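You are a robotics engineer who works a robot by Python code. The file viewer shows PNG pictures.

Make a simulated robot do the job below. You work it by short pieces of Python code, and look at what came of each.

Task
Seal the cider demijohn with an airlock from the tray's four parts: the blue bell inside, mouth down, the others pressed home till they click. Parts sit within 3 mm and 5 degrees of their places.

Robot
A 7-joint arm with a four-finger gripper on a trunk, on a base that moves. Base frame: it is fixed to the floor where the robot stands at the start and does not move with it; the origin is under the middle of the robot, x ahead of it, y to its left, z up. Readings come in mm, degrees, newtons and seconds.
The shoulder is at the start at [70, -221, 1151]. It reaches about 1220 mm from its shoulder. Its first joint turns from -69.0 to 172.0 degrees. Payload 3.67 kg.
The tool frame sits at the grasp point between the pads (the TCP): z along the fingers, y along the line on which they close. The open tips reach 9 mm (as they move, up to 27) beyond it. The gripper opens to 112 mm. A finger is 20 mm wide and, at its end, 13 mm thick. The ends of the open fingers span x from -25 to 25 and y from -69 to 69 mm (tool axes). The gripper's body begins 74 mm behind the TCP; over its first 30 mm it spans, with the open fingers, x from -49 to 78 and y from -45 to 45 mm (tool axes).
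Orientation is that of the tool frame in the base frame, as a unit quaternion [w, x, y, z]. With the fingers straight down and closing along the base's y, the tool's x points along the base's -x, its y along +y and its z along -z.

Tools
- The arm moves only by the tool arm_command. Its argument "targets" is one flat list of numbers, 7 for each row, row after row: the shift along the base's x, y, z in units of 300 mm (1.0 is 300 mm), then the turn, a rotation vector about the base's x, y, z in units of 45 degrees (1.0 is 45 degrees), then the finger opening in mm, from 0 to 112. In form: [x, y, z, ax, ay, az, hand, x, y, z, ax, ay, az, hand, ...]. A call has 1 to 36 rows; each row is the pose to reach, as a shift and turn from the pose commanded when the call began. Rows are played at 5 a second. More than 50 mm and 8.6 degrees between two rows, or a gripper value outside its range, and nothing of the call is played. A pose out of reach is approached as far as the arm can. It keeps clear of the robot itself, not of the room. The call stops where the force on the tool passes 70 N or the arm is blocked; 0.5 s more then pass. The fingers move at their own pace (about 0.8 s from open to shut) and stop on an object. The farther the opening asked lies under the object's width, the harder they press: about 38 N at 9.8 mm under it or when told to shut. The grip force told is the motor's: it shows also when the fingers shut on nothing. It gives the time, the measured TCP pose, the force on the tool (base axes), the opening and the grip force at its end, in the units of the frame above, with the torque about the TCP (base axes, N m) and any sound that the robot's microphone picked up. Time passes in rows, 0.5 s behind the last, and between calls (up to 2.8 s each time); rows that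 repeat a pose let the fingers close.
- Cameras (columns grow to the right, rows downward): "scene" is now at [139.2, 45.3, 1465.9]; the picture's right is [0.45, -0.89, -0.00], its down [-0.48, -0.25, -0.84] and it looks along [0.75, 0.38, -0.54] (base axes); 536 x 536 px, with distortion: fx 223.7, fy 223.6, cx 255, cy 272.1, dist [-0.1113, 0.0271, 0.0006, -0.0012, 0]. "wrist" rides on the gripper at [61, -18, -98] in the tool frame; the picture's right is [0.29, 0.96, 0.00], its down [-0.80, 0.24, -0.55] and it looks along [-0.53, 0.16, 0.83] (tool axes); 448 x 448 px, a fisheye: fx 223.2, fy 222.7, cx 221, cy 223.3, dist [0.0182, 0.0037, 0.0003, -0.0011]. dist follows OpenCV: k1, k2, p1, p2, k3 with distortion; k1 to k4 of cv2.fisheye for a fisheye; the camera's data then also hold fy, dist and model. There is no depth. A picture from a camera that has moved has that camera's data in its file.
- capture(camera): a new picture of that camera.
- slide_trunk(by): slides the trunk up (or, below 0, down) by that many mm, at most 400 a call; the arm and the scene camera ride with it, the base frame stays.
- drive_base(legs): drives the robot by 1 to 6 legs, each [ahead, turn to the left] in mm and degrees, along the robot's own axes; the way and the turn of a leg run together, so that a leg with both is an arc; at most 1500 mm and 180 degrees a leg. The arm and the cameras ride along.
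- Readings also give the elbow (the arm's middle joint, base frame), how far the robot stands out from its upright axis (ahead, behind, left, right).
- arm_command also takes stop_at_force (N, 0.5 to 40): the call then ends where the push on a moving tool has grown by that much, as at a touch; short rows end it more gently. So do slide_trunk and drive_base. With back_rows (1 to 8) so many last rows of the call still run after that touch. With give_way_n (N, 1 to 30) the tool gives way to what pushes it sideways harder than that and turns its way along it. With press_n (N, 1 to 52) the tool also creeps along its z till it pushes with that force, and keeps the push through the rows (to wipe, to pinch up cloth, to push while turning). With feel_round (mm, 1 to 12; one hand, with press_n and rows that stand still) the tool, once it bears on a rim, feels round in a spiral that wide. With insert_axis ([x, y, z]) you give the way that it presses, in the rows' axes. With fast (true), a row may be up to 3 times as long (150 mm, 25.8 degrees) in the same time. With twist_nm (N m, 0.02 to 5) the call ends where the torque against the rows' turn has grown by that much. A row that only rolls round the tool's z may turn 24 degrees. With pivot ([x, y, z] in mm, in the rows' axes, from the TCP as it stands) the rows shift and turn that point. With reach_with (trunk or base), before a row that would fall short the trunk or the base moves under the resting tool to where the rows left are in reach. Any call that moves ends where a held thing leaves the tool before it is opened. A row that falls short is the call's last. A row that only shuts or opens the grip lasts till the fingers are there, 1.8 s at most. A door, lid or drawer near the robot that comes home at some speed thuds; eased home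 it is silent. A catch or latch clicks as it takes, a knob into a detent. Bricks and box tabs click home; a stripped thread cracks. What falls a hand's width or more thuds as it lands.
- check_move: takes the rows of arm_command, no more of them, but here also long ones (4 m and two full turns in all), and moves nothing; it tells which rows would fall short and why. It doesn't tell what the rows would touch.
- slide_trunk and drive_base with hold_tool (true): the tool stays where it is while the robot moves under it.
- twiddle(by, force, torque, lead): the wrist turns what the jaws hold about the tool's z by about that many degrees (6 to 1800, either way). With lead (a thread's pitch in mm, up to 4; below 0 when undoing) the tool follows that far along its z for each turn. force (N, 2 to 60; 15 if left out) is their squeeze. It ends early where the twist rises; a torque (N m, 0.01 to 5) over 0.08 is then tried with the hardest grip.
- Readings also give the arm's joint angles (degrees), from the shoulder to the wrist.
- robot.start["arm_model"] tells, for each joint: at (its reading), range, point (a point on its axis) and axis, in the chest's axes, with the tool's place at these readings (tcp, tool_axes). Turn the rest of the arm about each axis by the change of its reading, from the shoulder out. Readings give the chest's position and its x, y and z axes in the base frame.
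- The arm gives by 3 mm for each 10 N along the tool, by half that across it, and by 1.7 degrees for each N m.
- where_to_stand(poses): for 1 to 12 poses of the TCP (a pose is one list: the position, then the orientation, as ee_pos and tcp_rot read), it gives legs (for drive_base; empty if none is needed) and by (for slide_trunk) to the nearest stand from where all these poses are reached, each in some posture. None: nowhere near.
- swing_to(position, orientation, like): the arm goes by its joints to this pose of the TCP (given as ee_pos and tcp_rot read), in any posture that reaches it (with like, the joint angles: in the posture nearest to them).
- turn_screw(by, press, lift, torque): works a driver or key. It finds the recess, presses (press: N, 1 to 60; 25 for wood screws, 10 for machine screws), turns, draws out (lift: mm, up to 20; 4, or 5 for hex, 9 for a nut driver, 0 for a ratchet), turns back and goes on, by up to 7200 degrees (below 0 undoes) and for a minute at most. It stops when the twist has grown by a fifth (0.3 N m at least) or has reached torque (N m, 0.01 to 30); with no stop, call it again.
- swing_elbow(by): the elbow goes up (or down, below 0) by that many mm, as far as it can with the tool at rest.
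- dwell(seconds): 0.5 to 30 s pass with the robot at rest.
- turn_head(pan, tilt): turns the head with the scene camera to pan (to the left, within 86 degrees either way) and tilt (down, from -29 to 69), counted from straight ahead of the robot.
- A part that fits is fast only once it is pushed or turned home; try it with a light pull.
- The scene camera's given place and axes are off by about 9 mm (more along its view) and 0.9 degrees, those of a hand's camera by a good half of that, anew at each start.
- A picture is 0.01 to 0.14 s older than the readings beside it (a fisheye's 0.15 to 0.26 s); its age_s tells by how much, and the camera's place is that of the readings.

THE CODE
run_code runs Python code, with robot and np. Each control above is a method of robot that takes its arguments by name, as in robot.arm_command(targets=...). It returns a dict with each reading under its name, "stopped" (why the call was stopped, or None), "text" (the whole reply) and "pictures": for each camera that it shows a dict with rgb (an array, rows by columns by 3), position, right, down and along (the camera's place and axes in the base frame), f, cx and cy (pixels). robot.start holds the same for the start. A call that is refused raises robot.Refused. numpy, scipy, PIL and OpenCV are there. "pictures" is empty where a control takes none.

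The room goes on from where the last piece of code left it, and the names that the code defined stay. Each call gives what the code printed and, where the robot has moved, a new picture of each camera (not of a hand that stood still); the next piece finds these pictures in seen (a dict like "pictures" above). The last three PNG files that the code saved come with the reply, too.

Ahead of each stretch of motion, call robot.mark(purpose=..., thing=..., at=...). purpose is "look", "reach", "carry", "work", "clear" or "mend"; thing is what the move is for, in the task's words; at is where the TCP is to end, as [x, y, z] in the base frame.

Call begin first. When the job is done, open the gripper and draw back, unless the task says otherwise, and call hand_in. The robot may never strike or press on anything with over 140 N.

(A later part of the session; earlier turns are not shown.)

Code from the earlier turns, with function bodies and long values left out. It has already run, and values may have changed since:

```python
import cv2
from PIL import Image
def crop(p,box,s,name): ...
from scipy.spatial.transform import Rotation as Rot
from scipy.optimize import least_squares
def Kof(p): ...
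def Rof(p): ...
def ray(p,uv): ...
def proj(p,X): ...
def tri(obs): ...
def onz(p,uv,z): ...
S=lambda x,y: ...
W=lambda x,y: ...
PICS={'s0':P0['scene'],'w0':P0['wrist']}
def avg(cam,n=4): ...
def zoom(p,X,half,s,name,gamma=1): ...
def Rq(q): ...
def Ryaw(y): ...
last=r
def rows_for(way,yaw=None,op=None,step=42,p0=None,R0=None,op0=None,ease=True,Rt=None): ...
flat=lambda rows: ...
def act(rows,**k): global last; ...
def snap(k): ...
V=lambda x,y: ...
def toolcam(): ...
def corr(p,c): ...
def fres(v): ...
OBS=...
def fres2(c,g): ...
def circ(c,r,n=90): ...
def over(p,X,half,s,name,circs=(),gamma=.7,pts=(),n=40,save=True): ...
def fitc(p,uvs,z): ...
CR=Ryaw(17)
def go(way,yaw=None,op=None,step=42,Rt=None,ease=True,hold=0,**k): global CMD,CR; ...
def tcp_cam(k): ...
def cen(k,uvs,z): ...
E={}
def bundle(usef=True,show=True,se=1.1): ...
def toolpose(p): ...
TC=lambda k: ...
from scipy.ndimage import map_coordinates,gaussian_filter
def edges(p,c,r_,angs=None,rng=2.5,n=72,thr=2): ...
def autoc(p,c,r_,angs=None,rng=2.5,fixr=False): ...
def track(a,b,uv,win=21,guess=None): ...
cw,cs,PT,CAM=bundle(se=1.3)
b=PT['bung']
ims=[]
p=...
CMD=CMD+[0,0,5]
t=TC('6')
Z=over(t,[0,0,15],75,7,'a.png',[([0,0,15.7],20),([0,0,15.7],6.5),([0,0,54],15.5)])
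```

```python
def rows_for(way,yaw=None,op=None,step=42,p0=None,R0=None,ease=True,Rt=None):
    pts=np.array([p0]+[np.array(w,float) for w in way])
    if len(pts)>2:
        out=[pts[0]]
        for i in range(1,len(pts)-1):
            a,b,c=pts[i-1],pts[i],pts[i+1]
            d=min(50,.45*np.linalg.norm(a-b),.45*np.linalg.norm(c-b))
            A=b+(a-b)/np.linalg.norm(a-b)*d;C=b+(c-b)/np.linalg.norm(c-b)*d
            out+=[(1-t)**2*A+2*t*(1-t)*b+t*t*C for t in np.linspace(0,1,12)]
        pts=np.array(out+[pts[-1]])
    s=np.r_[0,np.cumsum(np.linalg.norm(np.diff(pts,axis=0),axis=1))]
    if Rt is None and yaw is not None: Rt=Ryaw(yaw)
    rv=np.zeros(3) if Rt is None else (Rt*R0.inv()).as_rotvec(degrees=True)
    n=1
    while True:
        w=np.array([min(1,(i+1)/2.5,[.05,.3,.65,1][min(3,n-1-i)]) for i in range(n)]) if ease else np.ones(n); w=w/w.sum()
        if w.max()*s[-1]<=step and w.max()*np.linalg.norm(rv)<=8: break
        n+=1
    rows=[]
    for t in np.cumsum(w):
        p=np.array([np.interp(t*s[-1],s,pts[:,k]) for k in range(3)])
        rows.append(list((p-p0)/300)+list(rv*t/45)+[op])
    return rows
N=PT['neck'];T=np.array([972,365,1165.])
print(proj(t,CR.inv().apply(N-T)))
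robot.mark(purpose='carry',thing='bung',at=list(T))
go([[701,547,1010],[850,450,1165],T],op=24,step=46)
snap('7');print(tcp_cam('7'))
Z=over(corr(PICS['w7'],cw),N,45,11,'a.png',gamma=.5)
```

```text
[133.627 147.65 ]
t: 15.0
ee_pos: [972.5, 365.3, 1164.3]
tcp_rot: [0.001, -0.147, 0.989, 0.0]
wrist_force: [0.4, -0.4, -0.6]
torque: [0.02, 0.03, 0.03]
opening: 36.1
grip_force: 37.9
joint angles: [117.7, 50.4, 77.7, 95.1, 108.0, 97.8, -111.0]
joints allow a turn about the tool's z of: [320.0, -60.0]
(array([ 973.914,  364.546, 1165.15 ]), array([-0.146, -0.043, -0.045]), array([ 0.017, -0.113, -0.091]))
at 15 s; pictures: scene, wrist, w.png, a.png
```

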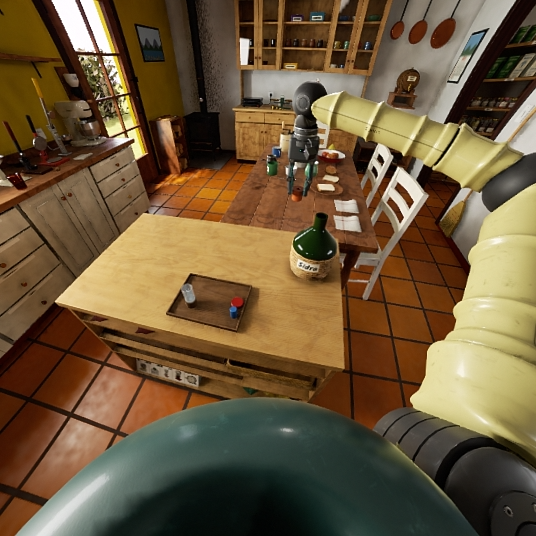

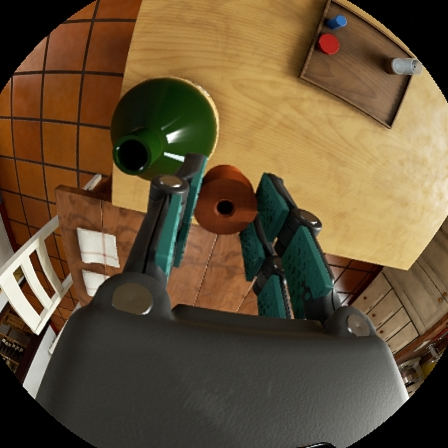

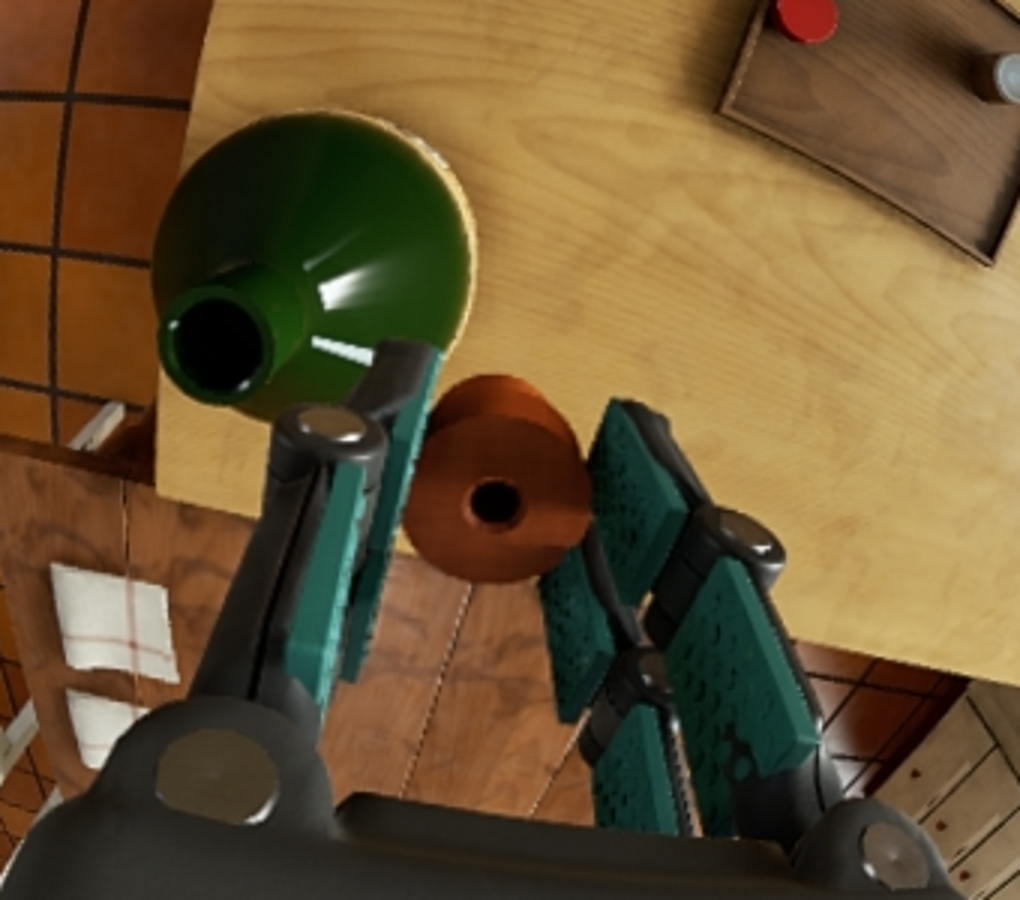

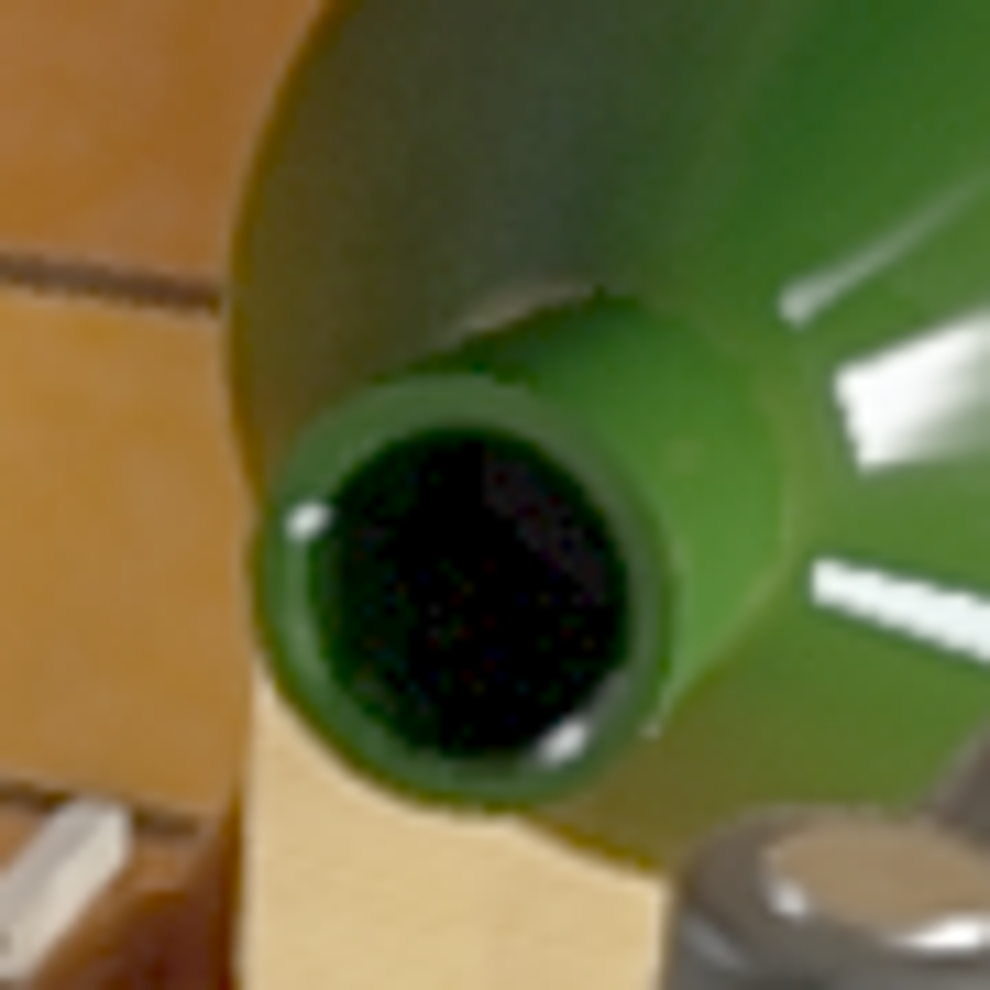

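```python
E['neck7']=[Z(*u) for u in [(254,570),(676,610),(455,370),(480,810),(310,425),(620,755),(315,730),(610,445)]]
E['neckin7']=[Z(*u) for u in [(306,580),(630,600),(460,424),(475,762),(345,705),(580,478),(355,470)]]
OBS['neck'].append(cen('w7',E['neck7'],1056))
p=corr(PICS['w7'],cw)
o=autoc(p,onz(p,(327.5,44),818),21.6);print(o);OBS['lid'].append(('w7',tuple(proj(p,o[0]))))
OBS['tray2'].append(('w7',V(718,110)))
cw,cs,PT,CAM=bundle(se=1.1)
N=PT['neck'];p=CAM['w7']
print(fitc(p,E['neck7'],N[2]),fitc(p,E['neckin7'],N[2]),toolpose(p)[0])
print([ (k,(proj(CAM[k],N)-u).round(2)) for k,u in OBS['neck']])
# the scene camera: bung in hand against neck
s=corr(PICS['s7'],cs);o=toolpose(p)[0]
Z=over(s,(o+N)/2-[0,0,20],32,15,'a.png',[(N,21),(o-[0,0,15.2],20),(o-[0,0,29],20),(o-[0,0,54],15)],gamma=.6,n=16)
Zt=over(p,PT['lid'],40,10,'b.png',[(PT['lid'],21.6),(PT['bell'],11.2)],n=16,pts=[PT['tray2']])
```

```text
w7 [1016.58  280.57] 21.44 0.16
(array([704.467, 436.116, 818.   ]), np.float64(21.61566297090564), 72, np.float64(0.23270005281480266))
cw [-1.477 -0.88  -5.048 -0.087 -0.448  0.702] [0.291 0.469 0.829 0.146 0.117 0.085]
cs [  5.863  -1.992 -16.308   0.135   0.272  -0.448]
g [ 9.052 24.052 43.897  0.222 -0.231  2.263 -0.62   0.039  0.24 ] rms 0.6430691933231927 0.8121459168064803
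bung [699.4 546.5 842.3] [1.3 1.  2.1]
bell [657.9 421.5 843.2] [0.9 0.8 1.5]
lid [704.2 438.3 817.5] [1.1 0.8 1.5]
tube [621.  579.5 887.1] [0.8 1.  1.5]
tray1 [612.5 379.9 811.2] [1.1 1.  1.6]
tray2 [803.1 433.7 811.4] [1.5 0.9 1.6]
tray3 [539.7 628.5 811.6] [1.  1.1 1.6]
neck [1018.3  281.3 1051.4] [1.8 1.2 2.5]
rim [620.9 579.6 894.4] [0.8 1.1 1.5]
floor [621.1 579.8 837.7] [0.9 1.3 2.3]
(array([1018.3 ,  281.29]), np.float64(21.87), np.float64(0.16)) (array([1018.34,  281.92]), np.float64(16.88), np.float64(0.34)) [ 973.665  366.004 1165.05 ]
[('s0', array([0.21, 0.02])), ('s1', array([-0.03, -0.1 ])), ('s3', array([0.12, 0.03])), ('w7', array([ 0.05, -0.01]))]
at 15 s; pictures: a.png, b.png
```

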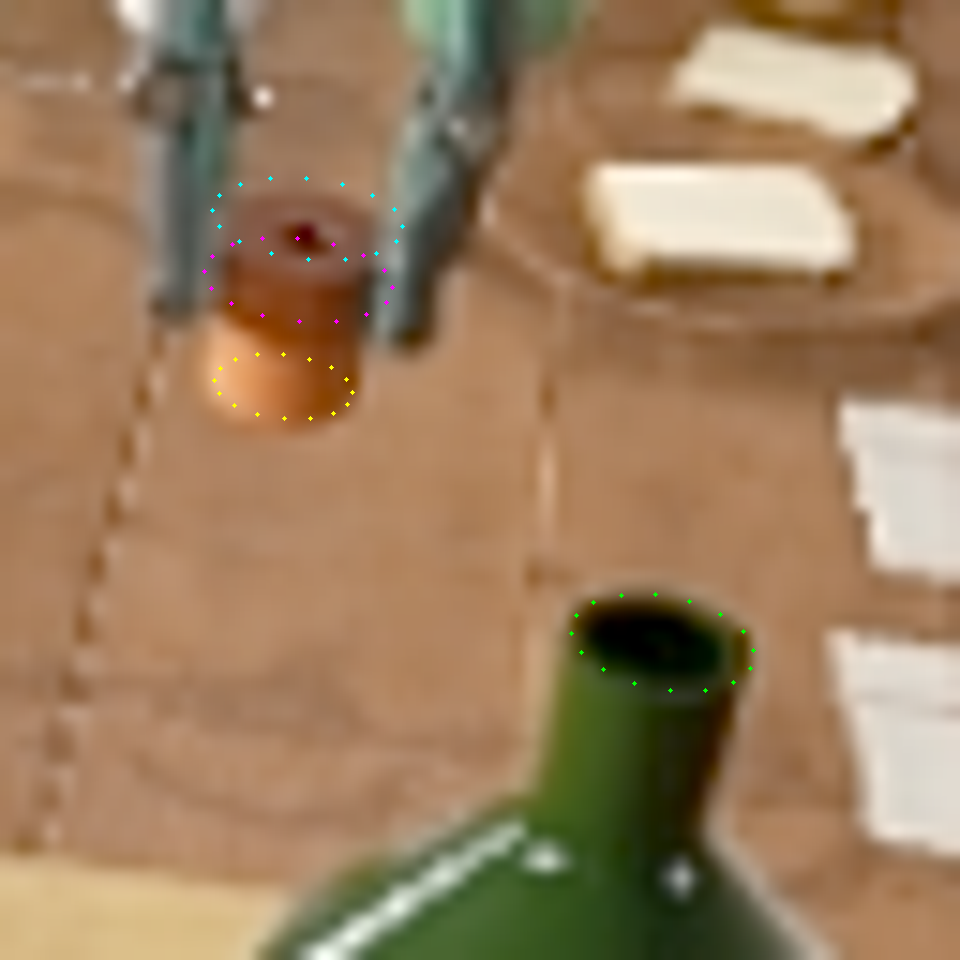

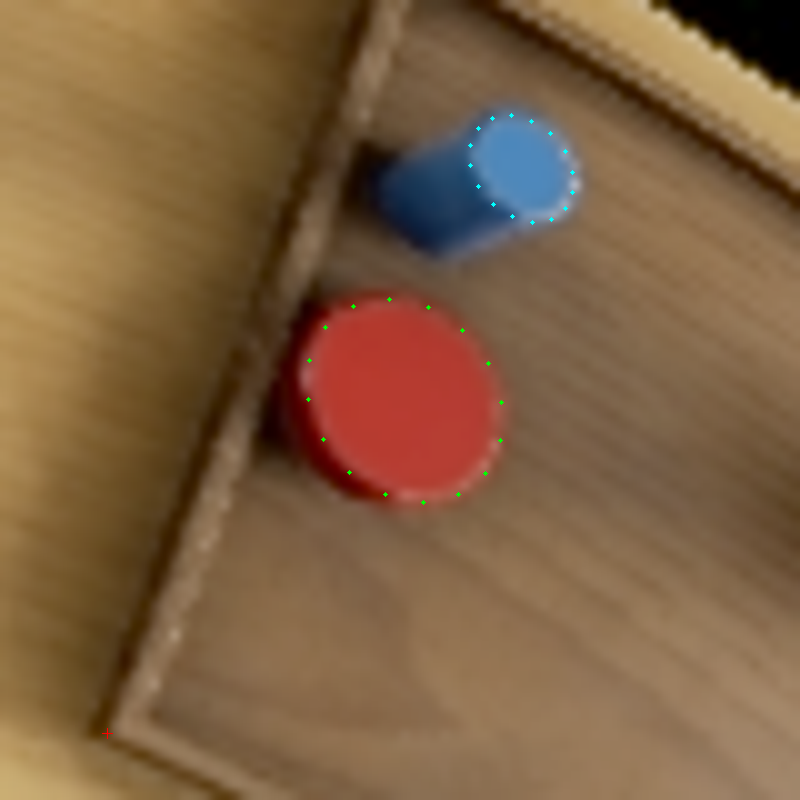

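```python
T=np.array([1016,281,1123.])
robot.mark(purpose='carry',thing='bung',at=list(T))
go([[1013,287,1150],T],op=24,step=35)
snap('8');print(tcp_cam('8'))
p=corr(PICS['w8'],cw);N=np.array([1017,281.7,1055])
Z=over(p,N,50,10,'a.png',[(N,21.5),(N,16.6)],gamma=.5,n=24)
s=corr(PICS['s8'],cs);o=toolpose(p)[0]
Zs=over(s,(o+N)/2-[0,0,20],22,20,'b.png',[(N,21),(o-[0,0,15.2],20),(o-[0,0,54],15)],gamma=.6,n=16)
```

```text
t: 16.8
ee_pos: [1015.1, 281.6, 1122.1]
tcp_rot: [0.001, -0.147, 0.989, 0.0]
wrist_force: [-0.3, -1.1, -0.5]
torque: [0.03, 0.01, 0.02]
opening: 36.1
grip_force: 37.9
joint angles: [117.5, 59.5, 75.0, 98.5, 104.6, 96.9, -117.0]
joints allow a turn about the tool's z of: [290.0, -50.0]
(array([1015.761,  281.693, 1122.628]), array([-0.101, -0.097,  0.03 ]), array([ 0.017, -0.113, -0.091]))
at 17 s; pictures: scene, wrist, w.png, a.png, b.png
```

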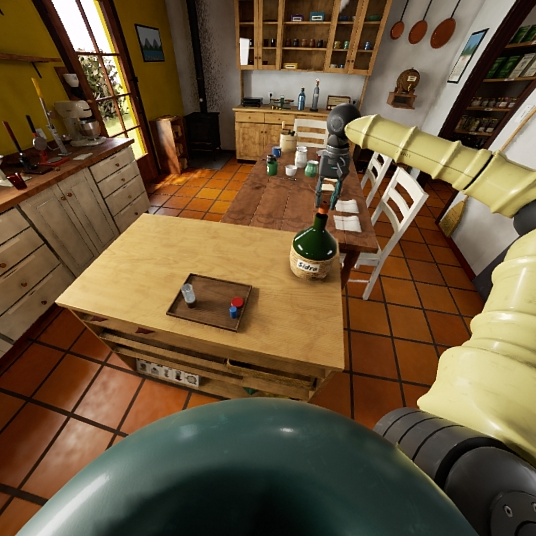

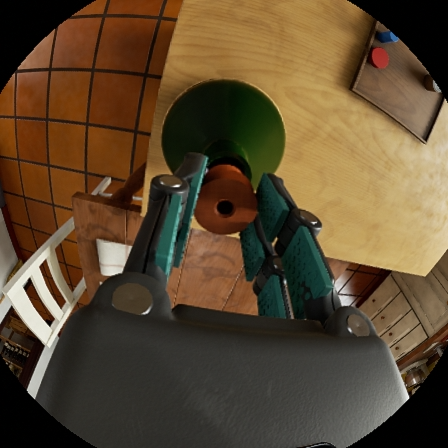

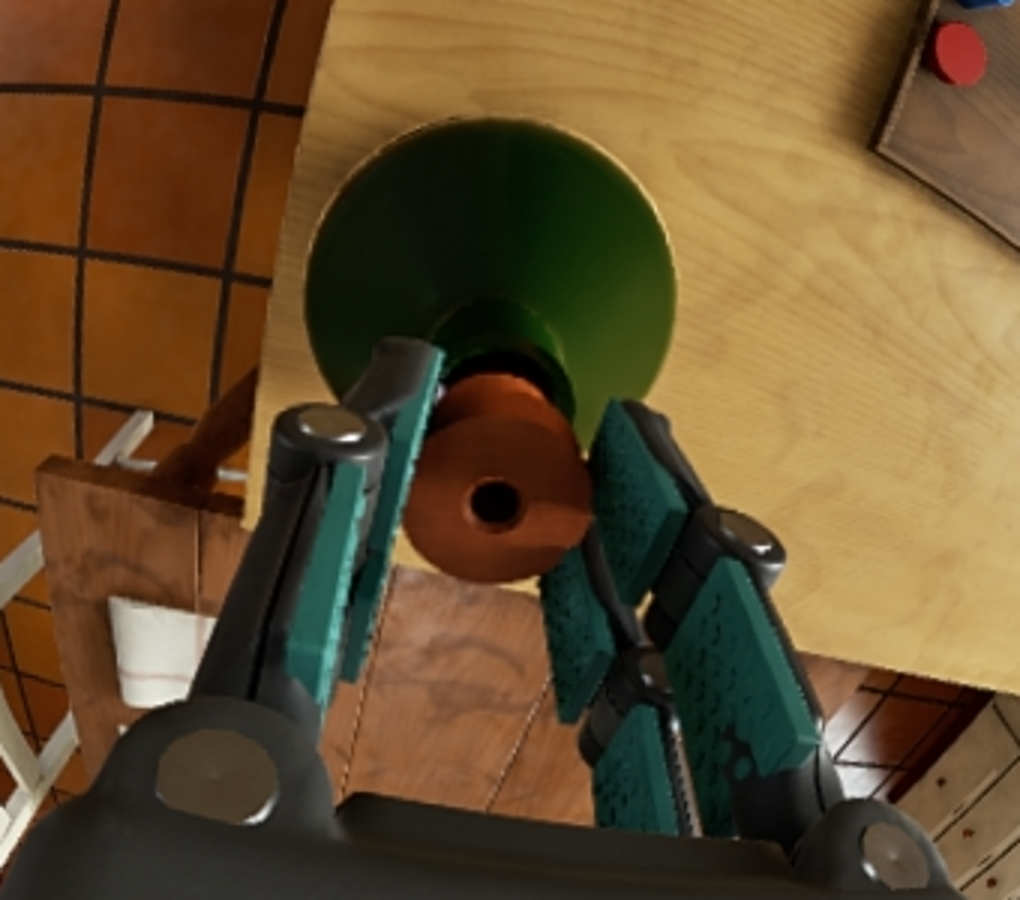

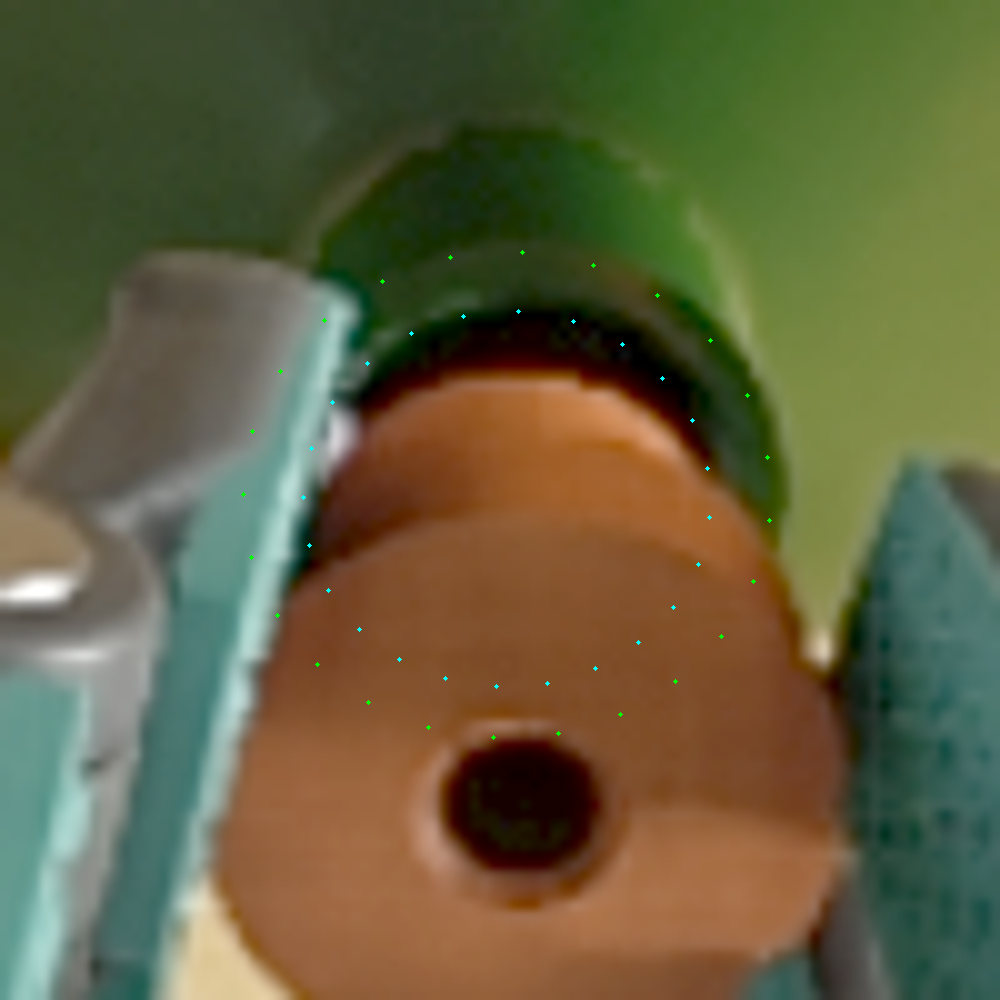

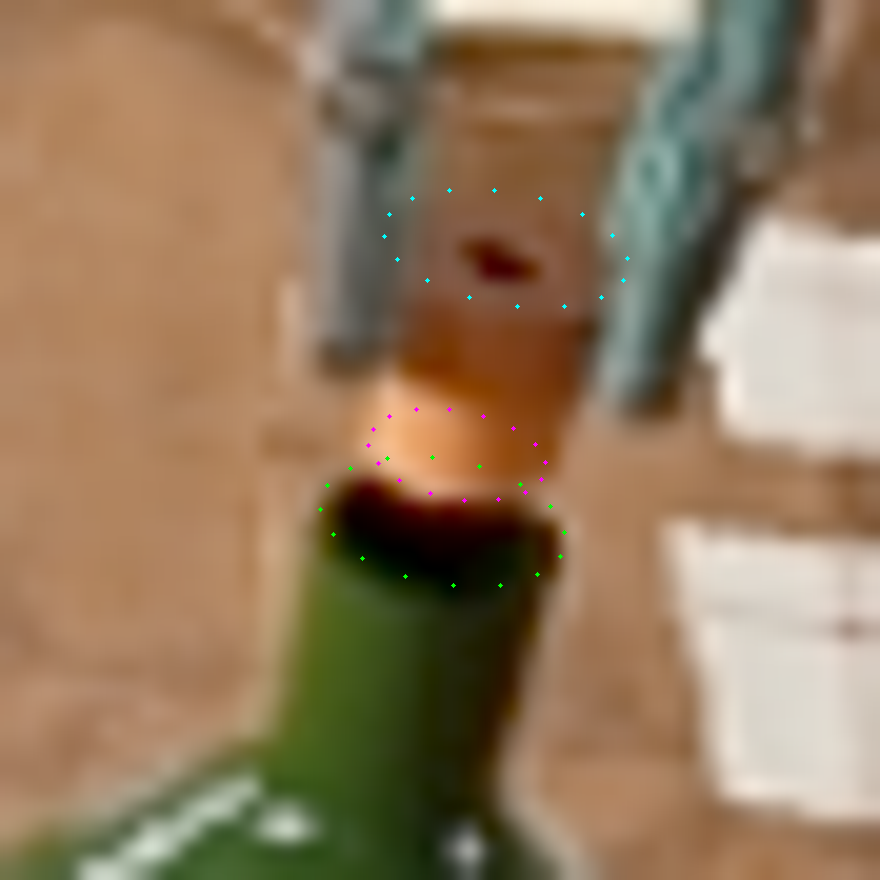

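```python
def fitfix(p,uvs,z,r_,c0):
    P=onz(p,np.array(uvs),z)[:,:2];f=least_squares(lambda v:np.linalg.norm(P-v,axis=1)-r_,np.array(c0[:2],float));return f.x,f.fun.round(2)
E['neck8']=[Z(*u) for u in [(400,268),(450,250),(520,243),(600,255),(720,330),(765,400),(788,490)]]
E['neckin8']=[Z(*u) for u in [(365,375),(420,332),(500,305),(580,312),(660,355),(710,430)]]
o8=toolpose(p)[0]
for z in (1051,1053,1055,1057):
    a=fitc(CAM['w7'],E['neck7'],z);b_=fitc(CAM['w7'],E['neckin7'],z-1)
    print(z,a[:2],fitfix(p,E['neck8'],z,a[1],N),b_[:2],fitfix(p,E['neckin8'],z-1,b_[1],N)[0])
print(o8)
for z in (920,930,940):
    print(z,autoc(CAM['w7'],[1017,282,z],84*(1267-z)/(1267-930),[(190,300)],rng=6),autoc(p,[1016,282,z],84*(1225-z)/(1225-930),[(110,290)],rng=6))
```

```text
1051 (array([1018.5 ,  281.19]), np.float64(21.91)) (array([1016.975,  283.071]), array([ 0.16,  0.14, -0.03, -0.1 , -0.18, -0.14,  0.39])) (array([1019.  ,  281.61]), np.float64(16.99)) [1017.48   283.455]
1053 (array([1017.57,  281.62]), np.float64(21.71)) (array([1016.389,  282.618]), array([ 0.14,  0.14, -0.02, -0.08, -0.17, -0.14,  0.37])) (array([1018.07,  282.04]), np.float64(16.84)) [1016.877  283.019]
1055 (array([1016.64,  282.06]), np.float64(21.51)) (array([1015.803,  282.165]), array([ 0.12,  0.13, -0.02, -0.07, -0.15, -0.14,  0.34])) (array([1017.14,  282.46]), np.float64(16.68)) [1016.263  282.578]
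1057 (array([1015.72,  282.49]), np.float64(21.3)) (array([1015.204,  281.712]), array([ 0.11,  0.12, -0.02, -0.06, -0.14, -0.14,  0.33])) (array([1016.22,  282.89]), np.float64(16.52)) [1015.649  282.136]
[1015.761  281.693 1122.628]
920 (array([1022.653,  283.822,  920.   ]), np.float64(89.91654996790288), 23, np.float64(0.18578757392680956)) (array([1017.797,  283.236,  920.   ]), np.float64(85.98819710870784), 37, np.float64(0.14513079114174587))
930 (array([1019.769,  284.986,  930.   ]), np.float64(87.2875367298244), 23, np.float64(0.20690885741773712)) (array([1015.894,  281.878,  930.   ]), np.float64(83.15294560214353), 37, np.float64(0.2076949323743449))
940 (array([1016.646,  286.329,  940.   ]), np.float64(84.73718437448764), 23, np.float64(0.1749533295022161)) (array([1014.052,  280.65 ,  940.   ]), np.float64(80.35667034254806), 37, np.float64(0.13215620572112385))
at 17 s; pictures: none, as the robot has not moved
```

```python
AX=np.array([1016.4,281.8])
robot.mark(purpose='carry',thing='bung',at=[*AX,1083])
go([[*AX,1114],[*AX,1082]],op=24,step=3,ease=False,stop_at_force=5)
snap('9');print(tcp_cam('9'))
p=corr(PICS['w9'],cw);N=np.array([1016.2,282.5,1054])
Z=over(p,N,50,10,'a.png',[(N,21.5),(N,16.6)],gamma=.5,n=24)
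print(autoc(TC('9'),[0,0,15.2],19.85))
```

```text
t: 19.1
ee_pos: [1017.6, 282.0, 1104.0]
tcp_rot: [0.001, -0.147, 0.989, 0.0]
wrist_force: [-0.4, -0.8, 0.4]
torque: [-0.05, -0.01, 0.01]
opening: 36.1
grip_force: 37.3
joint angles: [116.5, 59.7, 74.4, 99.1, 103.9, 95.5, -116.8]
joints allow a turn about the tool's z of: [290.0, -50.0]
stopped in row 9: the force on the tool changed by as much as was asked; the commanded pose now lies on the row's line, as far along as the tool got
STOPPED stopped in row 9: the force on the tool changed by as much as was asked; the commanded pose now lies on the row's line, as far along as the tool got
(array([1015.681,  282.561, 1106.091]), array([-0.129, -0.075, -0.063]), array([ 0.017, -0.113, -0.091]))
(array([-0.202, -0.037, 15.2  ]), np.float64(19.782086314570208), 66, np.float64(0.1343459099445603))
at 19 s; pictures: scene, wrist, w.png, a.png
```

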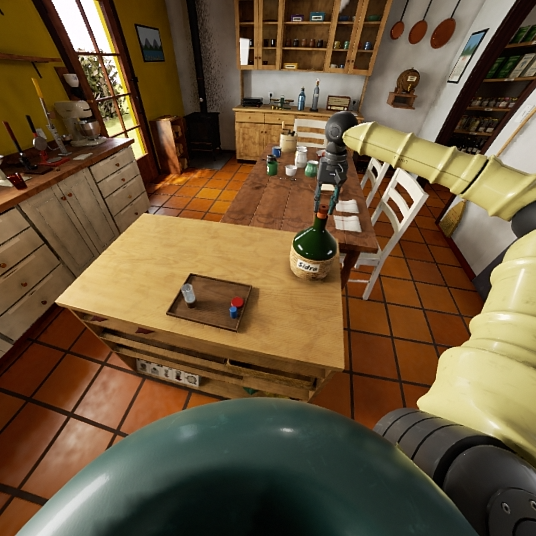

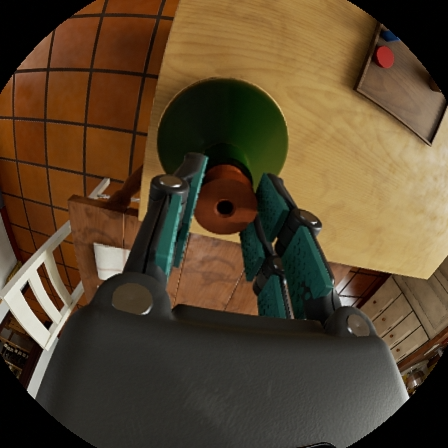

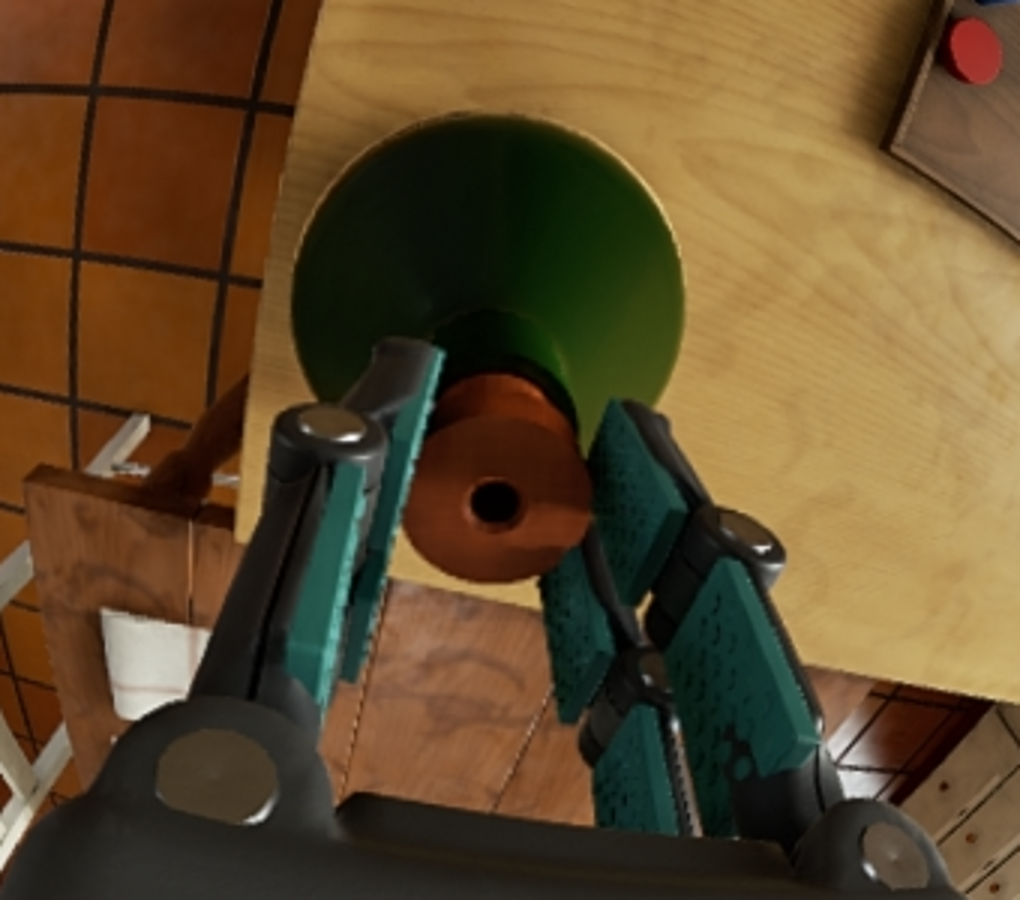

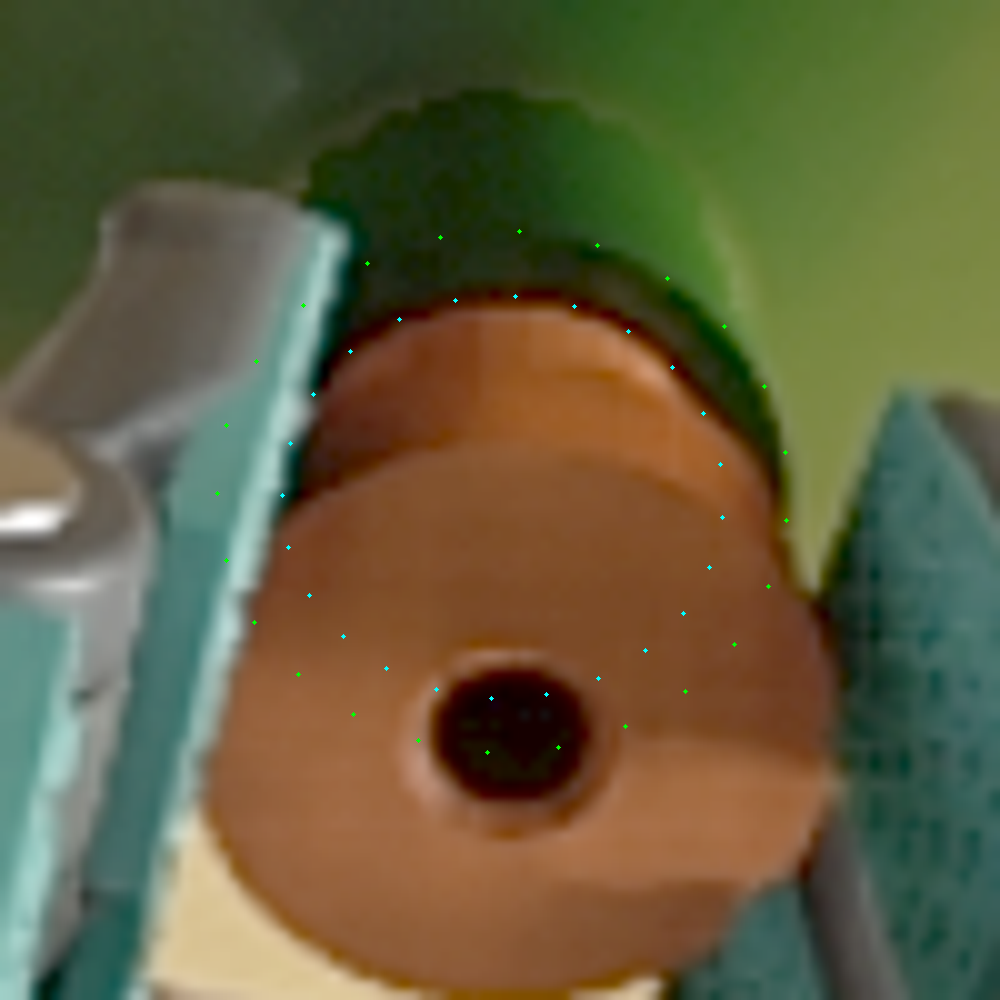

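```python
robot.mark(purpose='work',thing='bung',at=[*AX,1083])
act([[0,0,0,0,0,0,24]]*5,press_n=30,feel_round=3)
snap('10');print(tcp_cam('10'))
p=corr(PICS['w10'],cw)
Z=over(p,N,50,10,'a.png',[(N,21.5),(N,16.6)],gamma=.5,n=24)
print(autoc(TC('10'),[0,0,15.2],19.85))
Zs=over(corr(PICS['s10'],cs),N,22,20,'b.png',gamma=.6,n=16)
```

```text
t: 22.6
ee_pos: [1017.2, 281.8, 1085.0]
tcp_rot: [0.008, -0.149, 0.989, 0.003]
wrist_force: [-3.6, -2.3, 3.0]
mean force: [1.25, -1.63, 8.69]
torque: [-0.07, 0.09, 0.0]
opening: 36.1
grip_force: 37.9
joint angles: [115.8, 60.3, 73.5, 100.2, 102.5, 93.3, -116.7]
joints allow a turn about the tool's z of: [290.0, -50.0]
the tool went since the first touch: [0.5, -0.2, -18.8]
stopped in row 5: it sank and bears again, or is held from two sides; the commanded pose is now the measured one
(array([1017.406,  281.567, 1085.241]), array([ 0.429, -0.931, -0.006]), array([ 0.475, -0.856,  0.135]))
(array([-0.274,  0.063, 15.2  ]), np.float64(19.704465384081573), 69, np.float64(0.17806480593172225))
at 23 s; pictures: scene, wrist, w.png, a.png, b.png
```

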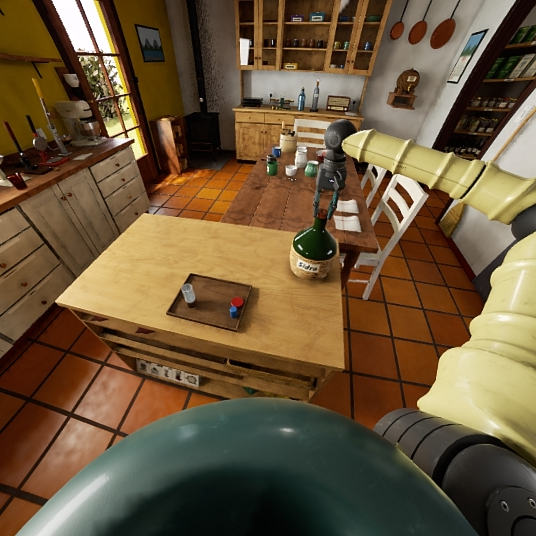

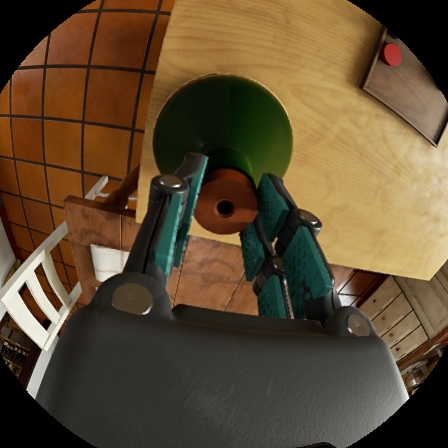

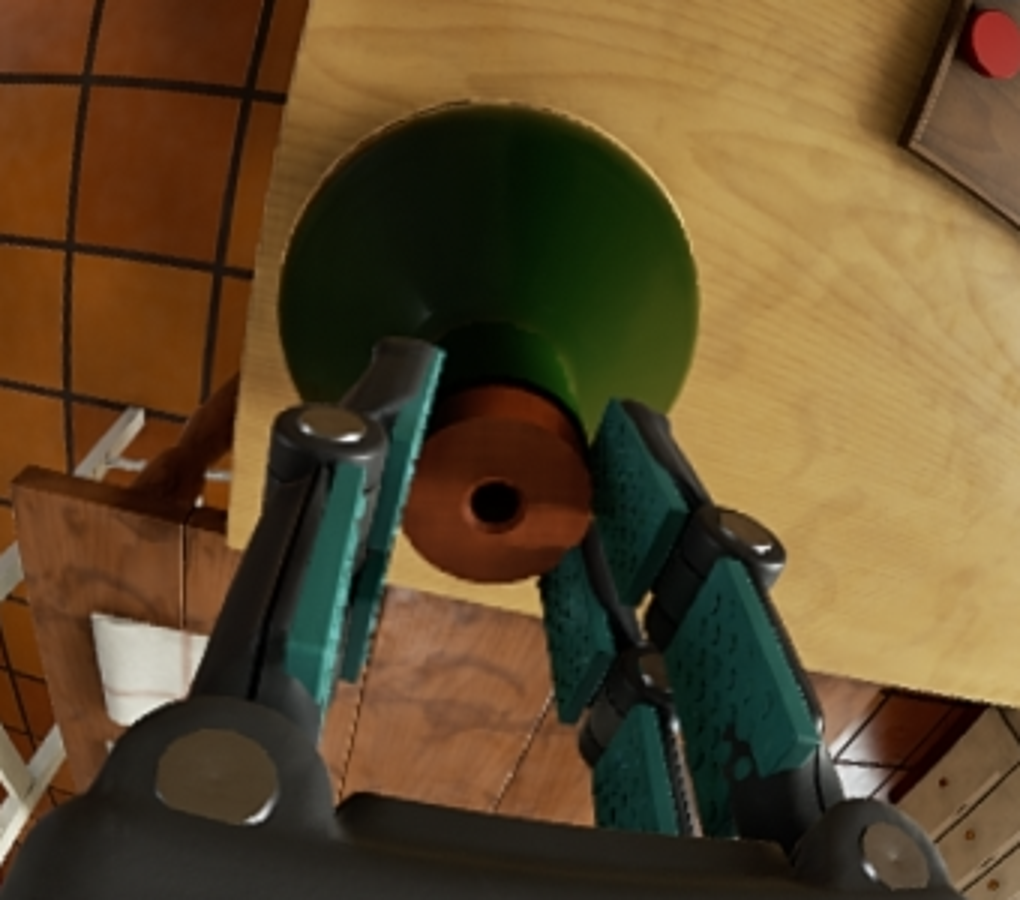

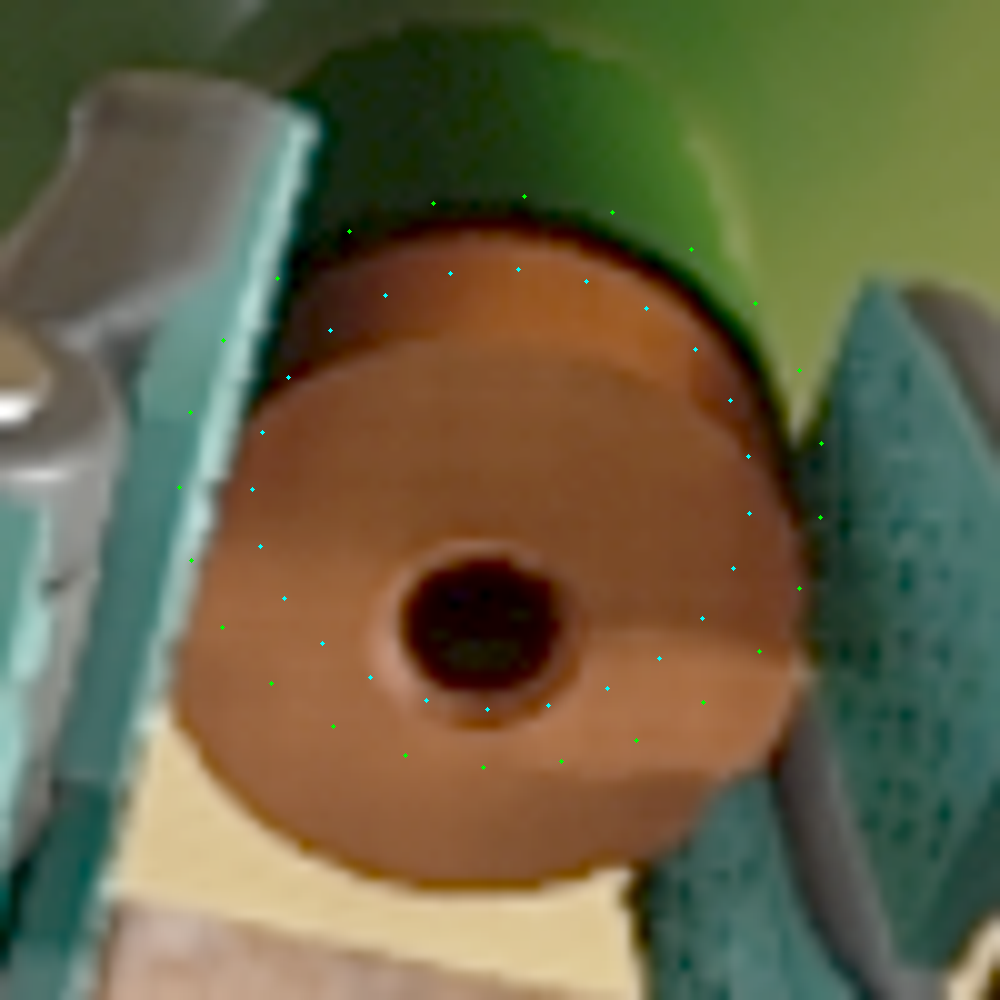

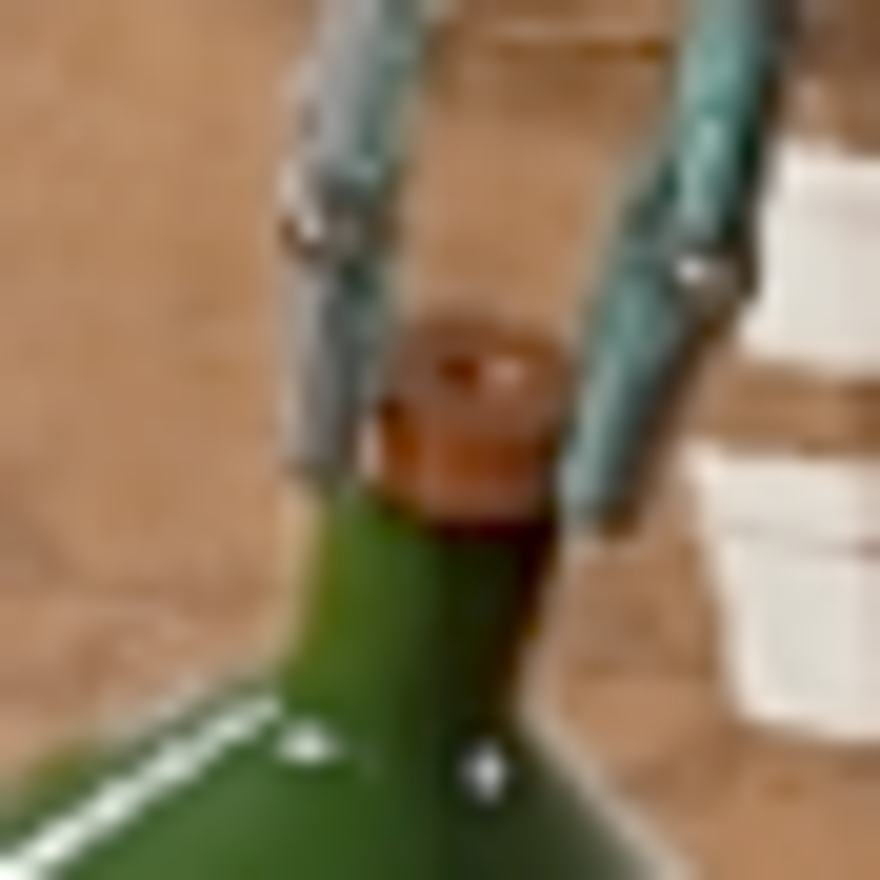

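```python
print(last['text']);print(last.keys())
t=TC('10')
for z in (27,28,29,30,31): print(z,np.linalg.norm(onz(t,np.array([Z(400,240),Z(490,226),Z(600,245),Z(700,305),Z(755,385)]),z)[:,:2]-[-.25,0],axis=1))
for z in (29,31,33,35): print('rim',z,np.linalg.norm(onz(t,np.array([Z(400,212),Z(490,203),Z(600,224),Z(700,282),Z(770,380)]),z)[:,:2]-[-.25,0],axis=1))
Z=over(t,[0,0,30],42,12,'a.png',gamma=.4,n=24)
```

```text
t: 22.6
ee_pos: [1017.2, 281.8, 1085.0]
tcp_rot: [0.008, -0.149, 0.989, 0.003]
wrist_force: [-3.6, -2.3, 3.0]
mean force: [1.25, -1.63, 8.69]
torque: [-0.07, 0.09, 0.0]
opening: 36.1
grip_force: 37.9
joint angles: [115.8, 60.3, 73.5, 100.2, 102.5, 93.3, -116.7]
elbow: [898.7, -185.3, 1266.5]
joints allow a turn about the tool's z of: [290.0, -50.0]
the tool went since the first touch: [0.5, -0.2, -18.8]
trunk travel left (down, up): [-599.0, 241.0]
robot x, y, heading: [213.0, 83.6, 42.1]
stands out: [786.0, 280.0, 300.0, 745.0]
chest position: [212.2, 80.4, 1150.7]
chest axes: [[0.7446, 0.6675, 0.0005], [-0.6675, 0.7446, 0.0003], [-0.0001, -0.0006, 1.0]]
head pan, tilt: [-11.9, 46.0]
stopped in row 5: it sank and bears again, or is held from two sides; the commanded pose is now the measured one
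dict_keys(['stopped', 'text', 't', 'ee_pos', 'tcp_rot', 'wrist_force', 'mean force', 'torque', 'opening', 'grip_force', 'joint angles', 'elbow', "joints allow a turn about the tool's z of", 'the tool went since the first touch', 'trunk travel left (down, up)', 'robot x, y, heading', 'stands out', 'chest position', 'chest axes', 'head pan, tilt', 'stopped in row 5', 'pictures'])
27 [21.809 22.153 22.164 21.788 20.885]
28 [21.466 21.803 21.848 21.56  20.773]
29 [21.124 21.453 21.534 21.339 20.671]
30 [20.782 21.103 21.222 21.123 20.578]
31 [20.44  20.753 20.911 20.912 20.495]
rim 29 [22.917 22.962 22.832 22.502 21.671]
rim 31 [22.256 22.285 22.22  22.06  21.518]
rim 33 [21.597 21.608 21.614 21.638 21.402]
rim 35 [20.94  20.932 21.015 21.237 21.326]
at 23 s; pictures: a.png
```

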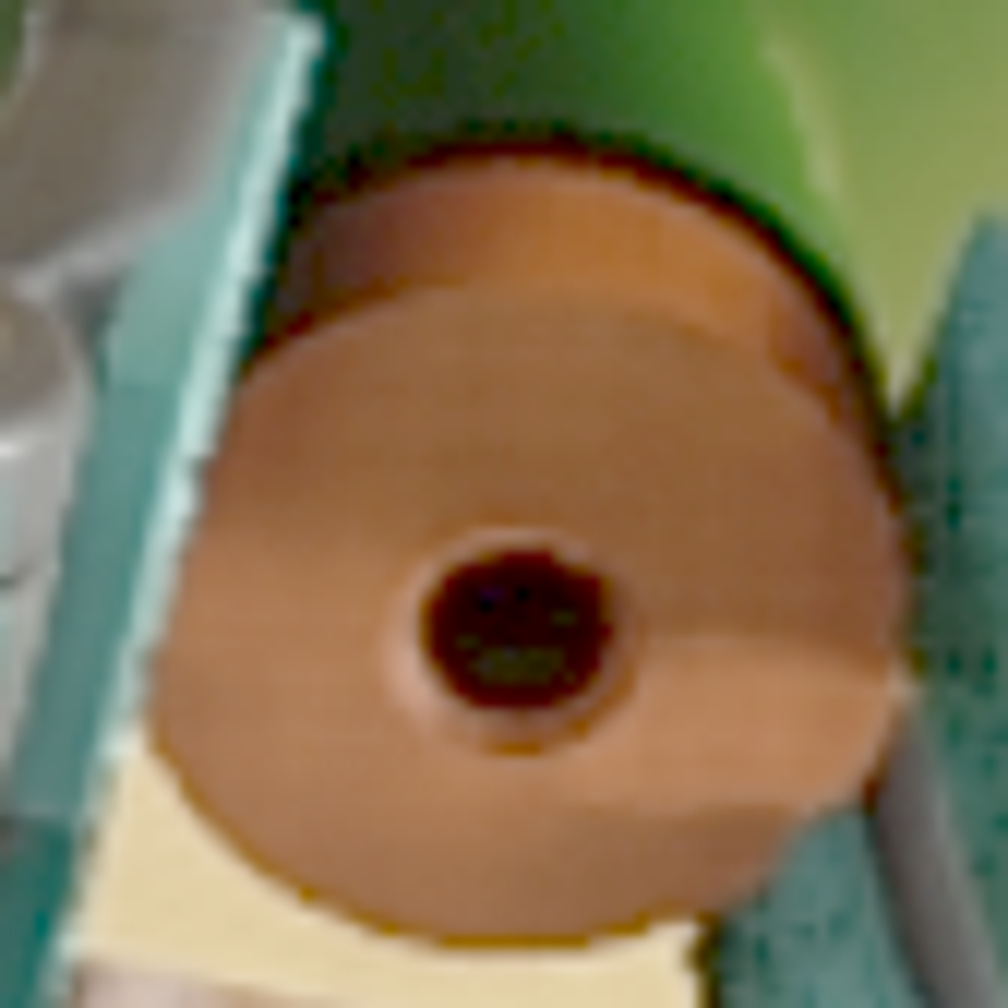

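```python
robot.mark(purpose='work',thing='bung',at=[1017,281.8,1084])
act([[0,0,0,-.35/45,.7/45,0,24]]*8,press_n=45,give_way_n=4)
snap('11');print(tcp_cam('11'))
t=TC('11');print(autoc(t,[0,0,15.2],19.85))
Z=over(t,[0,0,30],42,12,'a.png',gamma=.4,n=24)
```

```text
t: 24.3
ee_pos: [1016.0, 282.2, 1084.7]
tcp_rot: [0.011, -0.149, 0.989, 0.005]
wrist_force: [3.1, -2.0, 44.3]
mean force: [2.13, -2.69, 37.8]
torque: [-0.04, -0.13, 0.09]
opening: 36.1
grip_force: 37.7
joint angles: [115.6, 60.3, 73.3, 100.1, 102.3, 92.7, -117.0]
joints allow a turn about the tool's z of: [290.0, -50.0]
(array([1017.26 ,  281.606, 1084.885]), array([ 0.673, -1.13 ,  0.128]), array([ 0.753, -1.162,  0.135]))
(array([-0.524,  0.135, 15.2  ]), np.float64(19.813052689495052), 71, np.float64(0.1598532668903303))
at 24 s; pictures: scene, wrist, w.png, a.png
```

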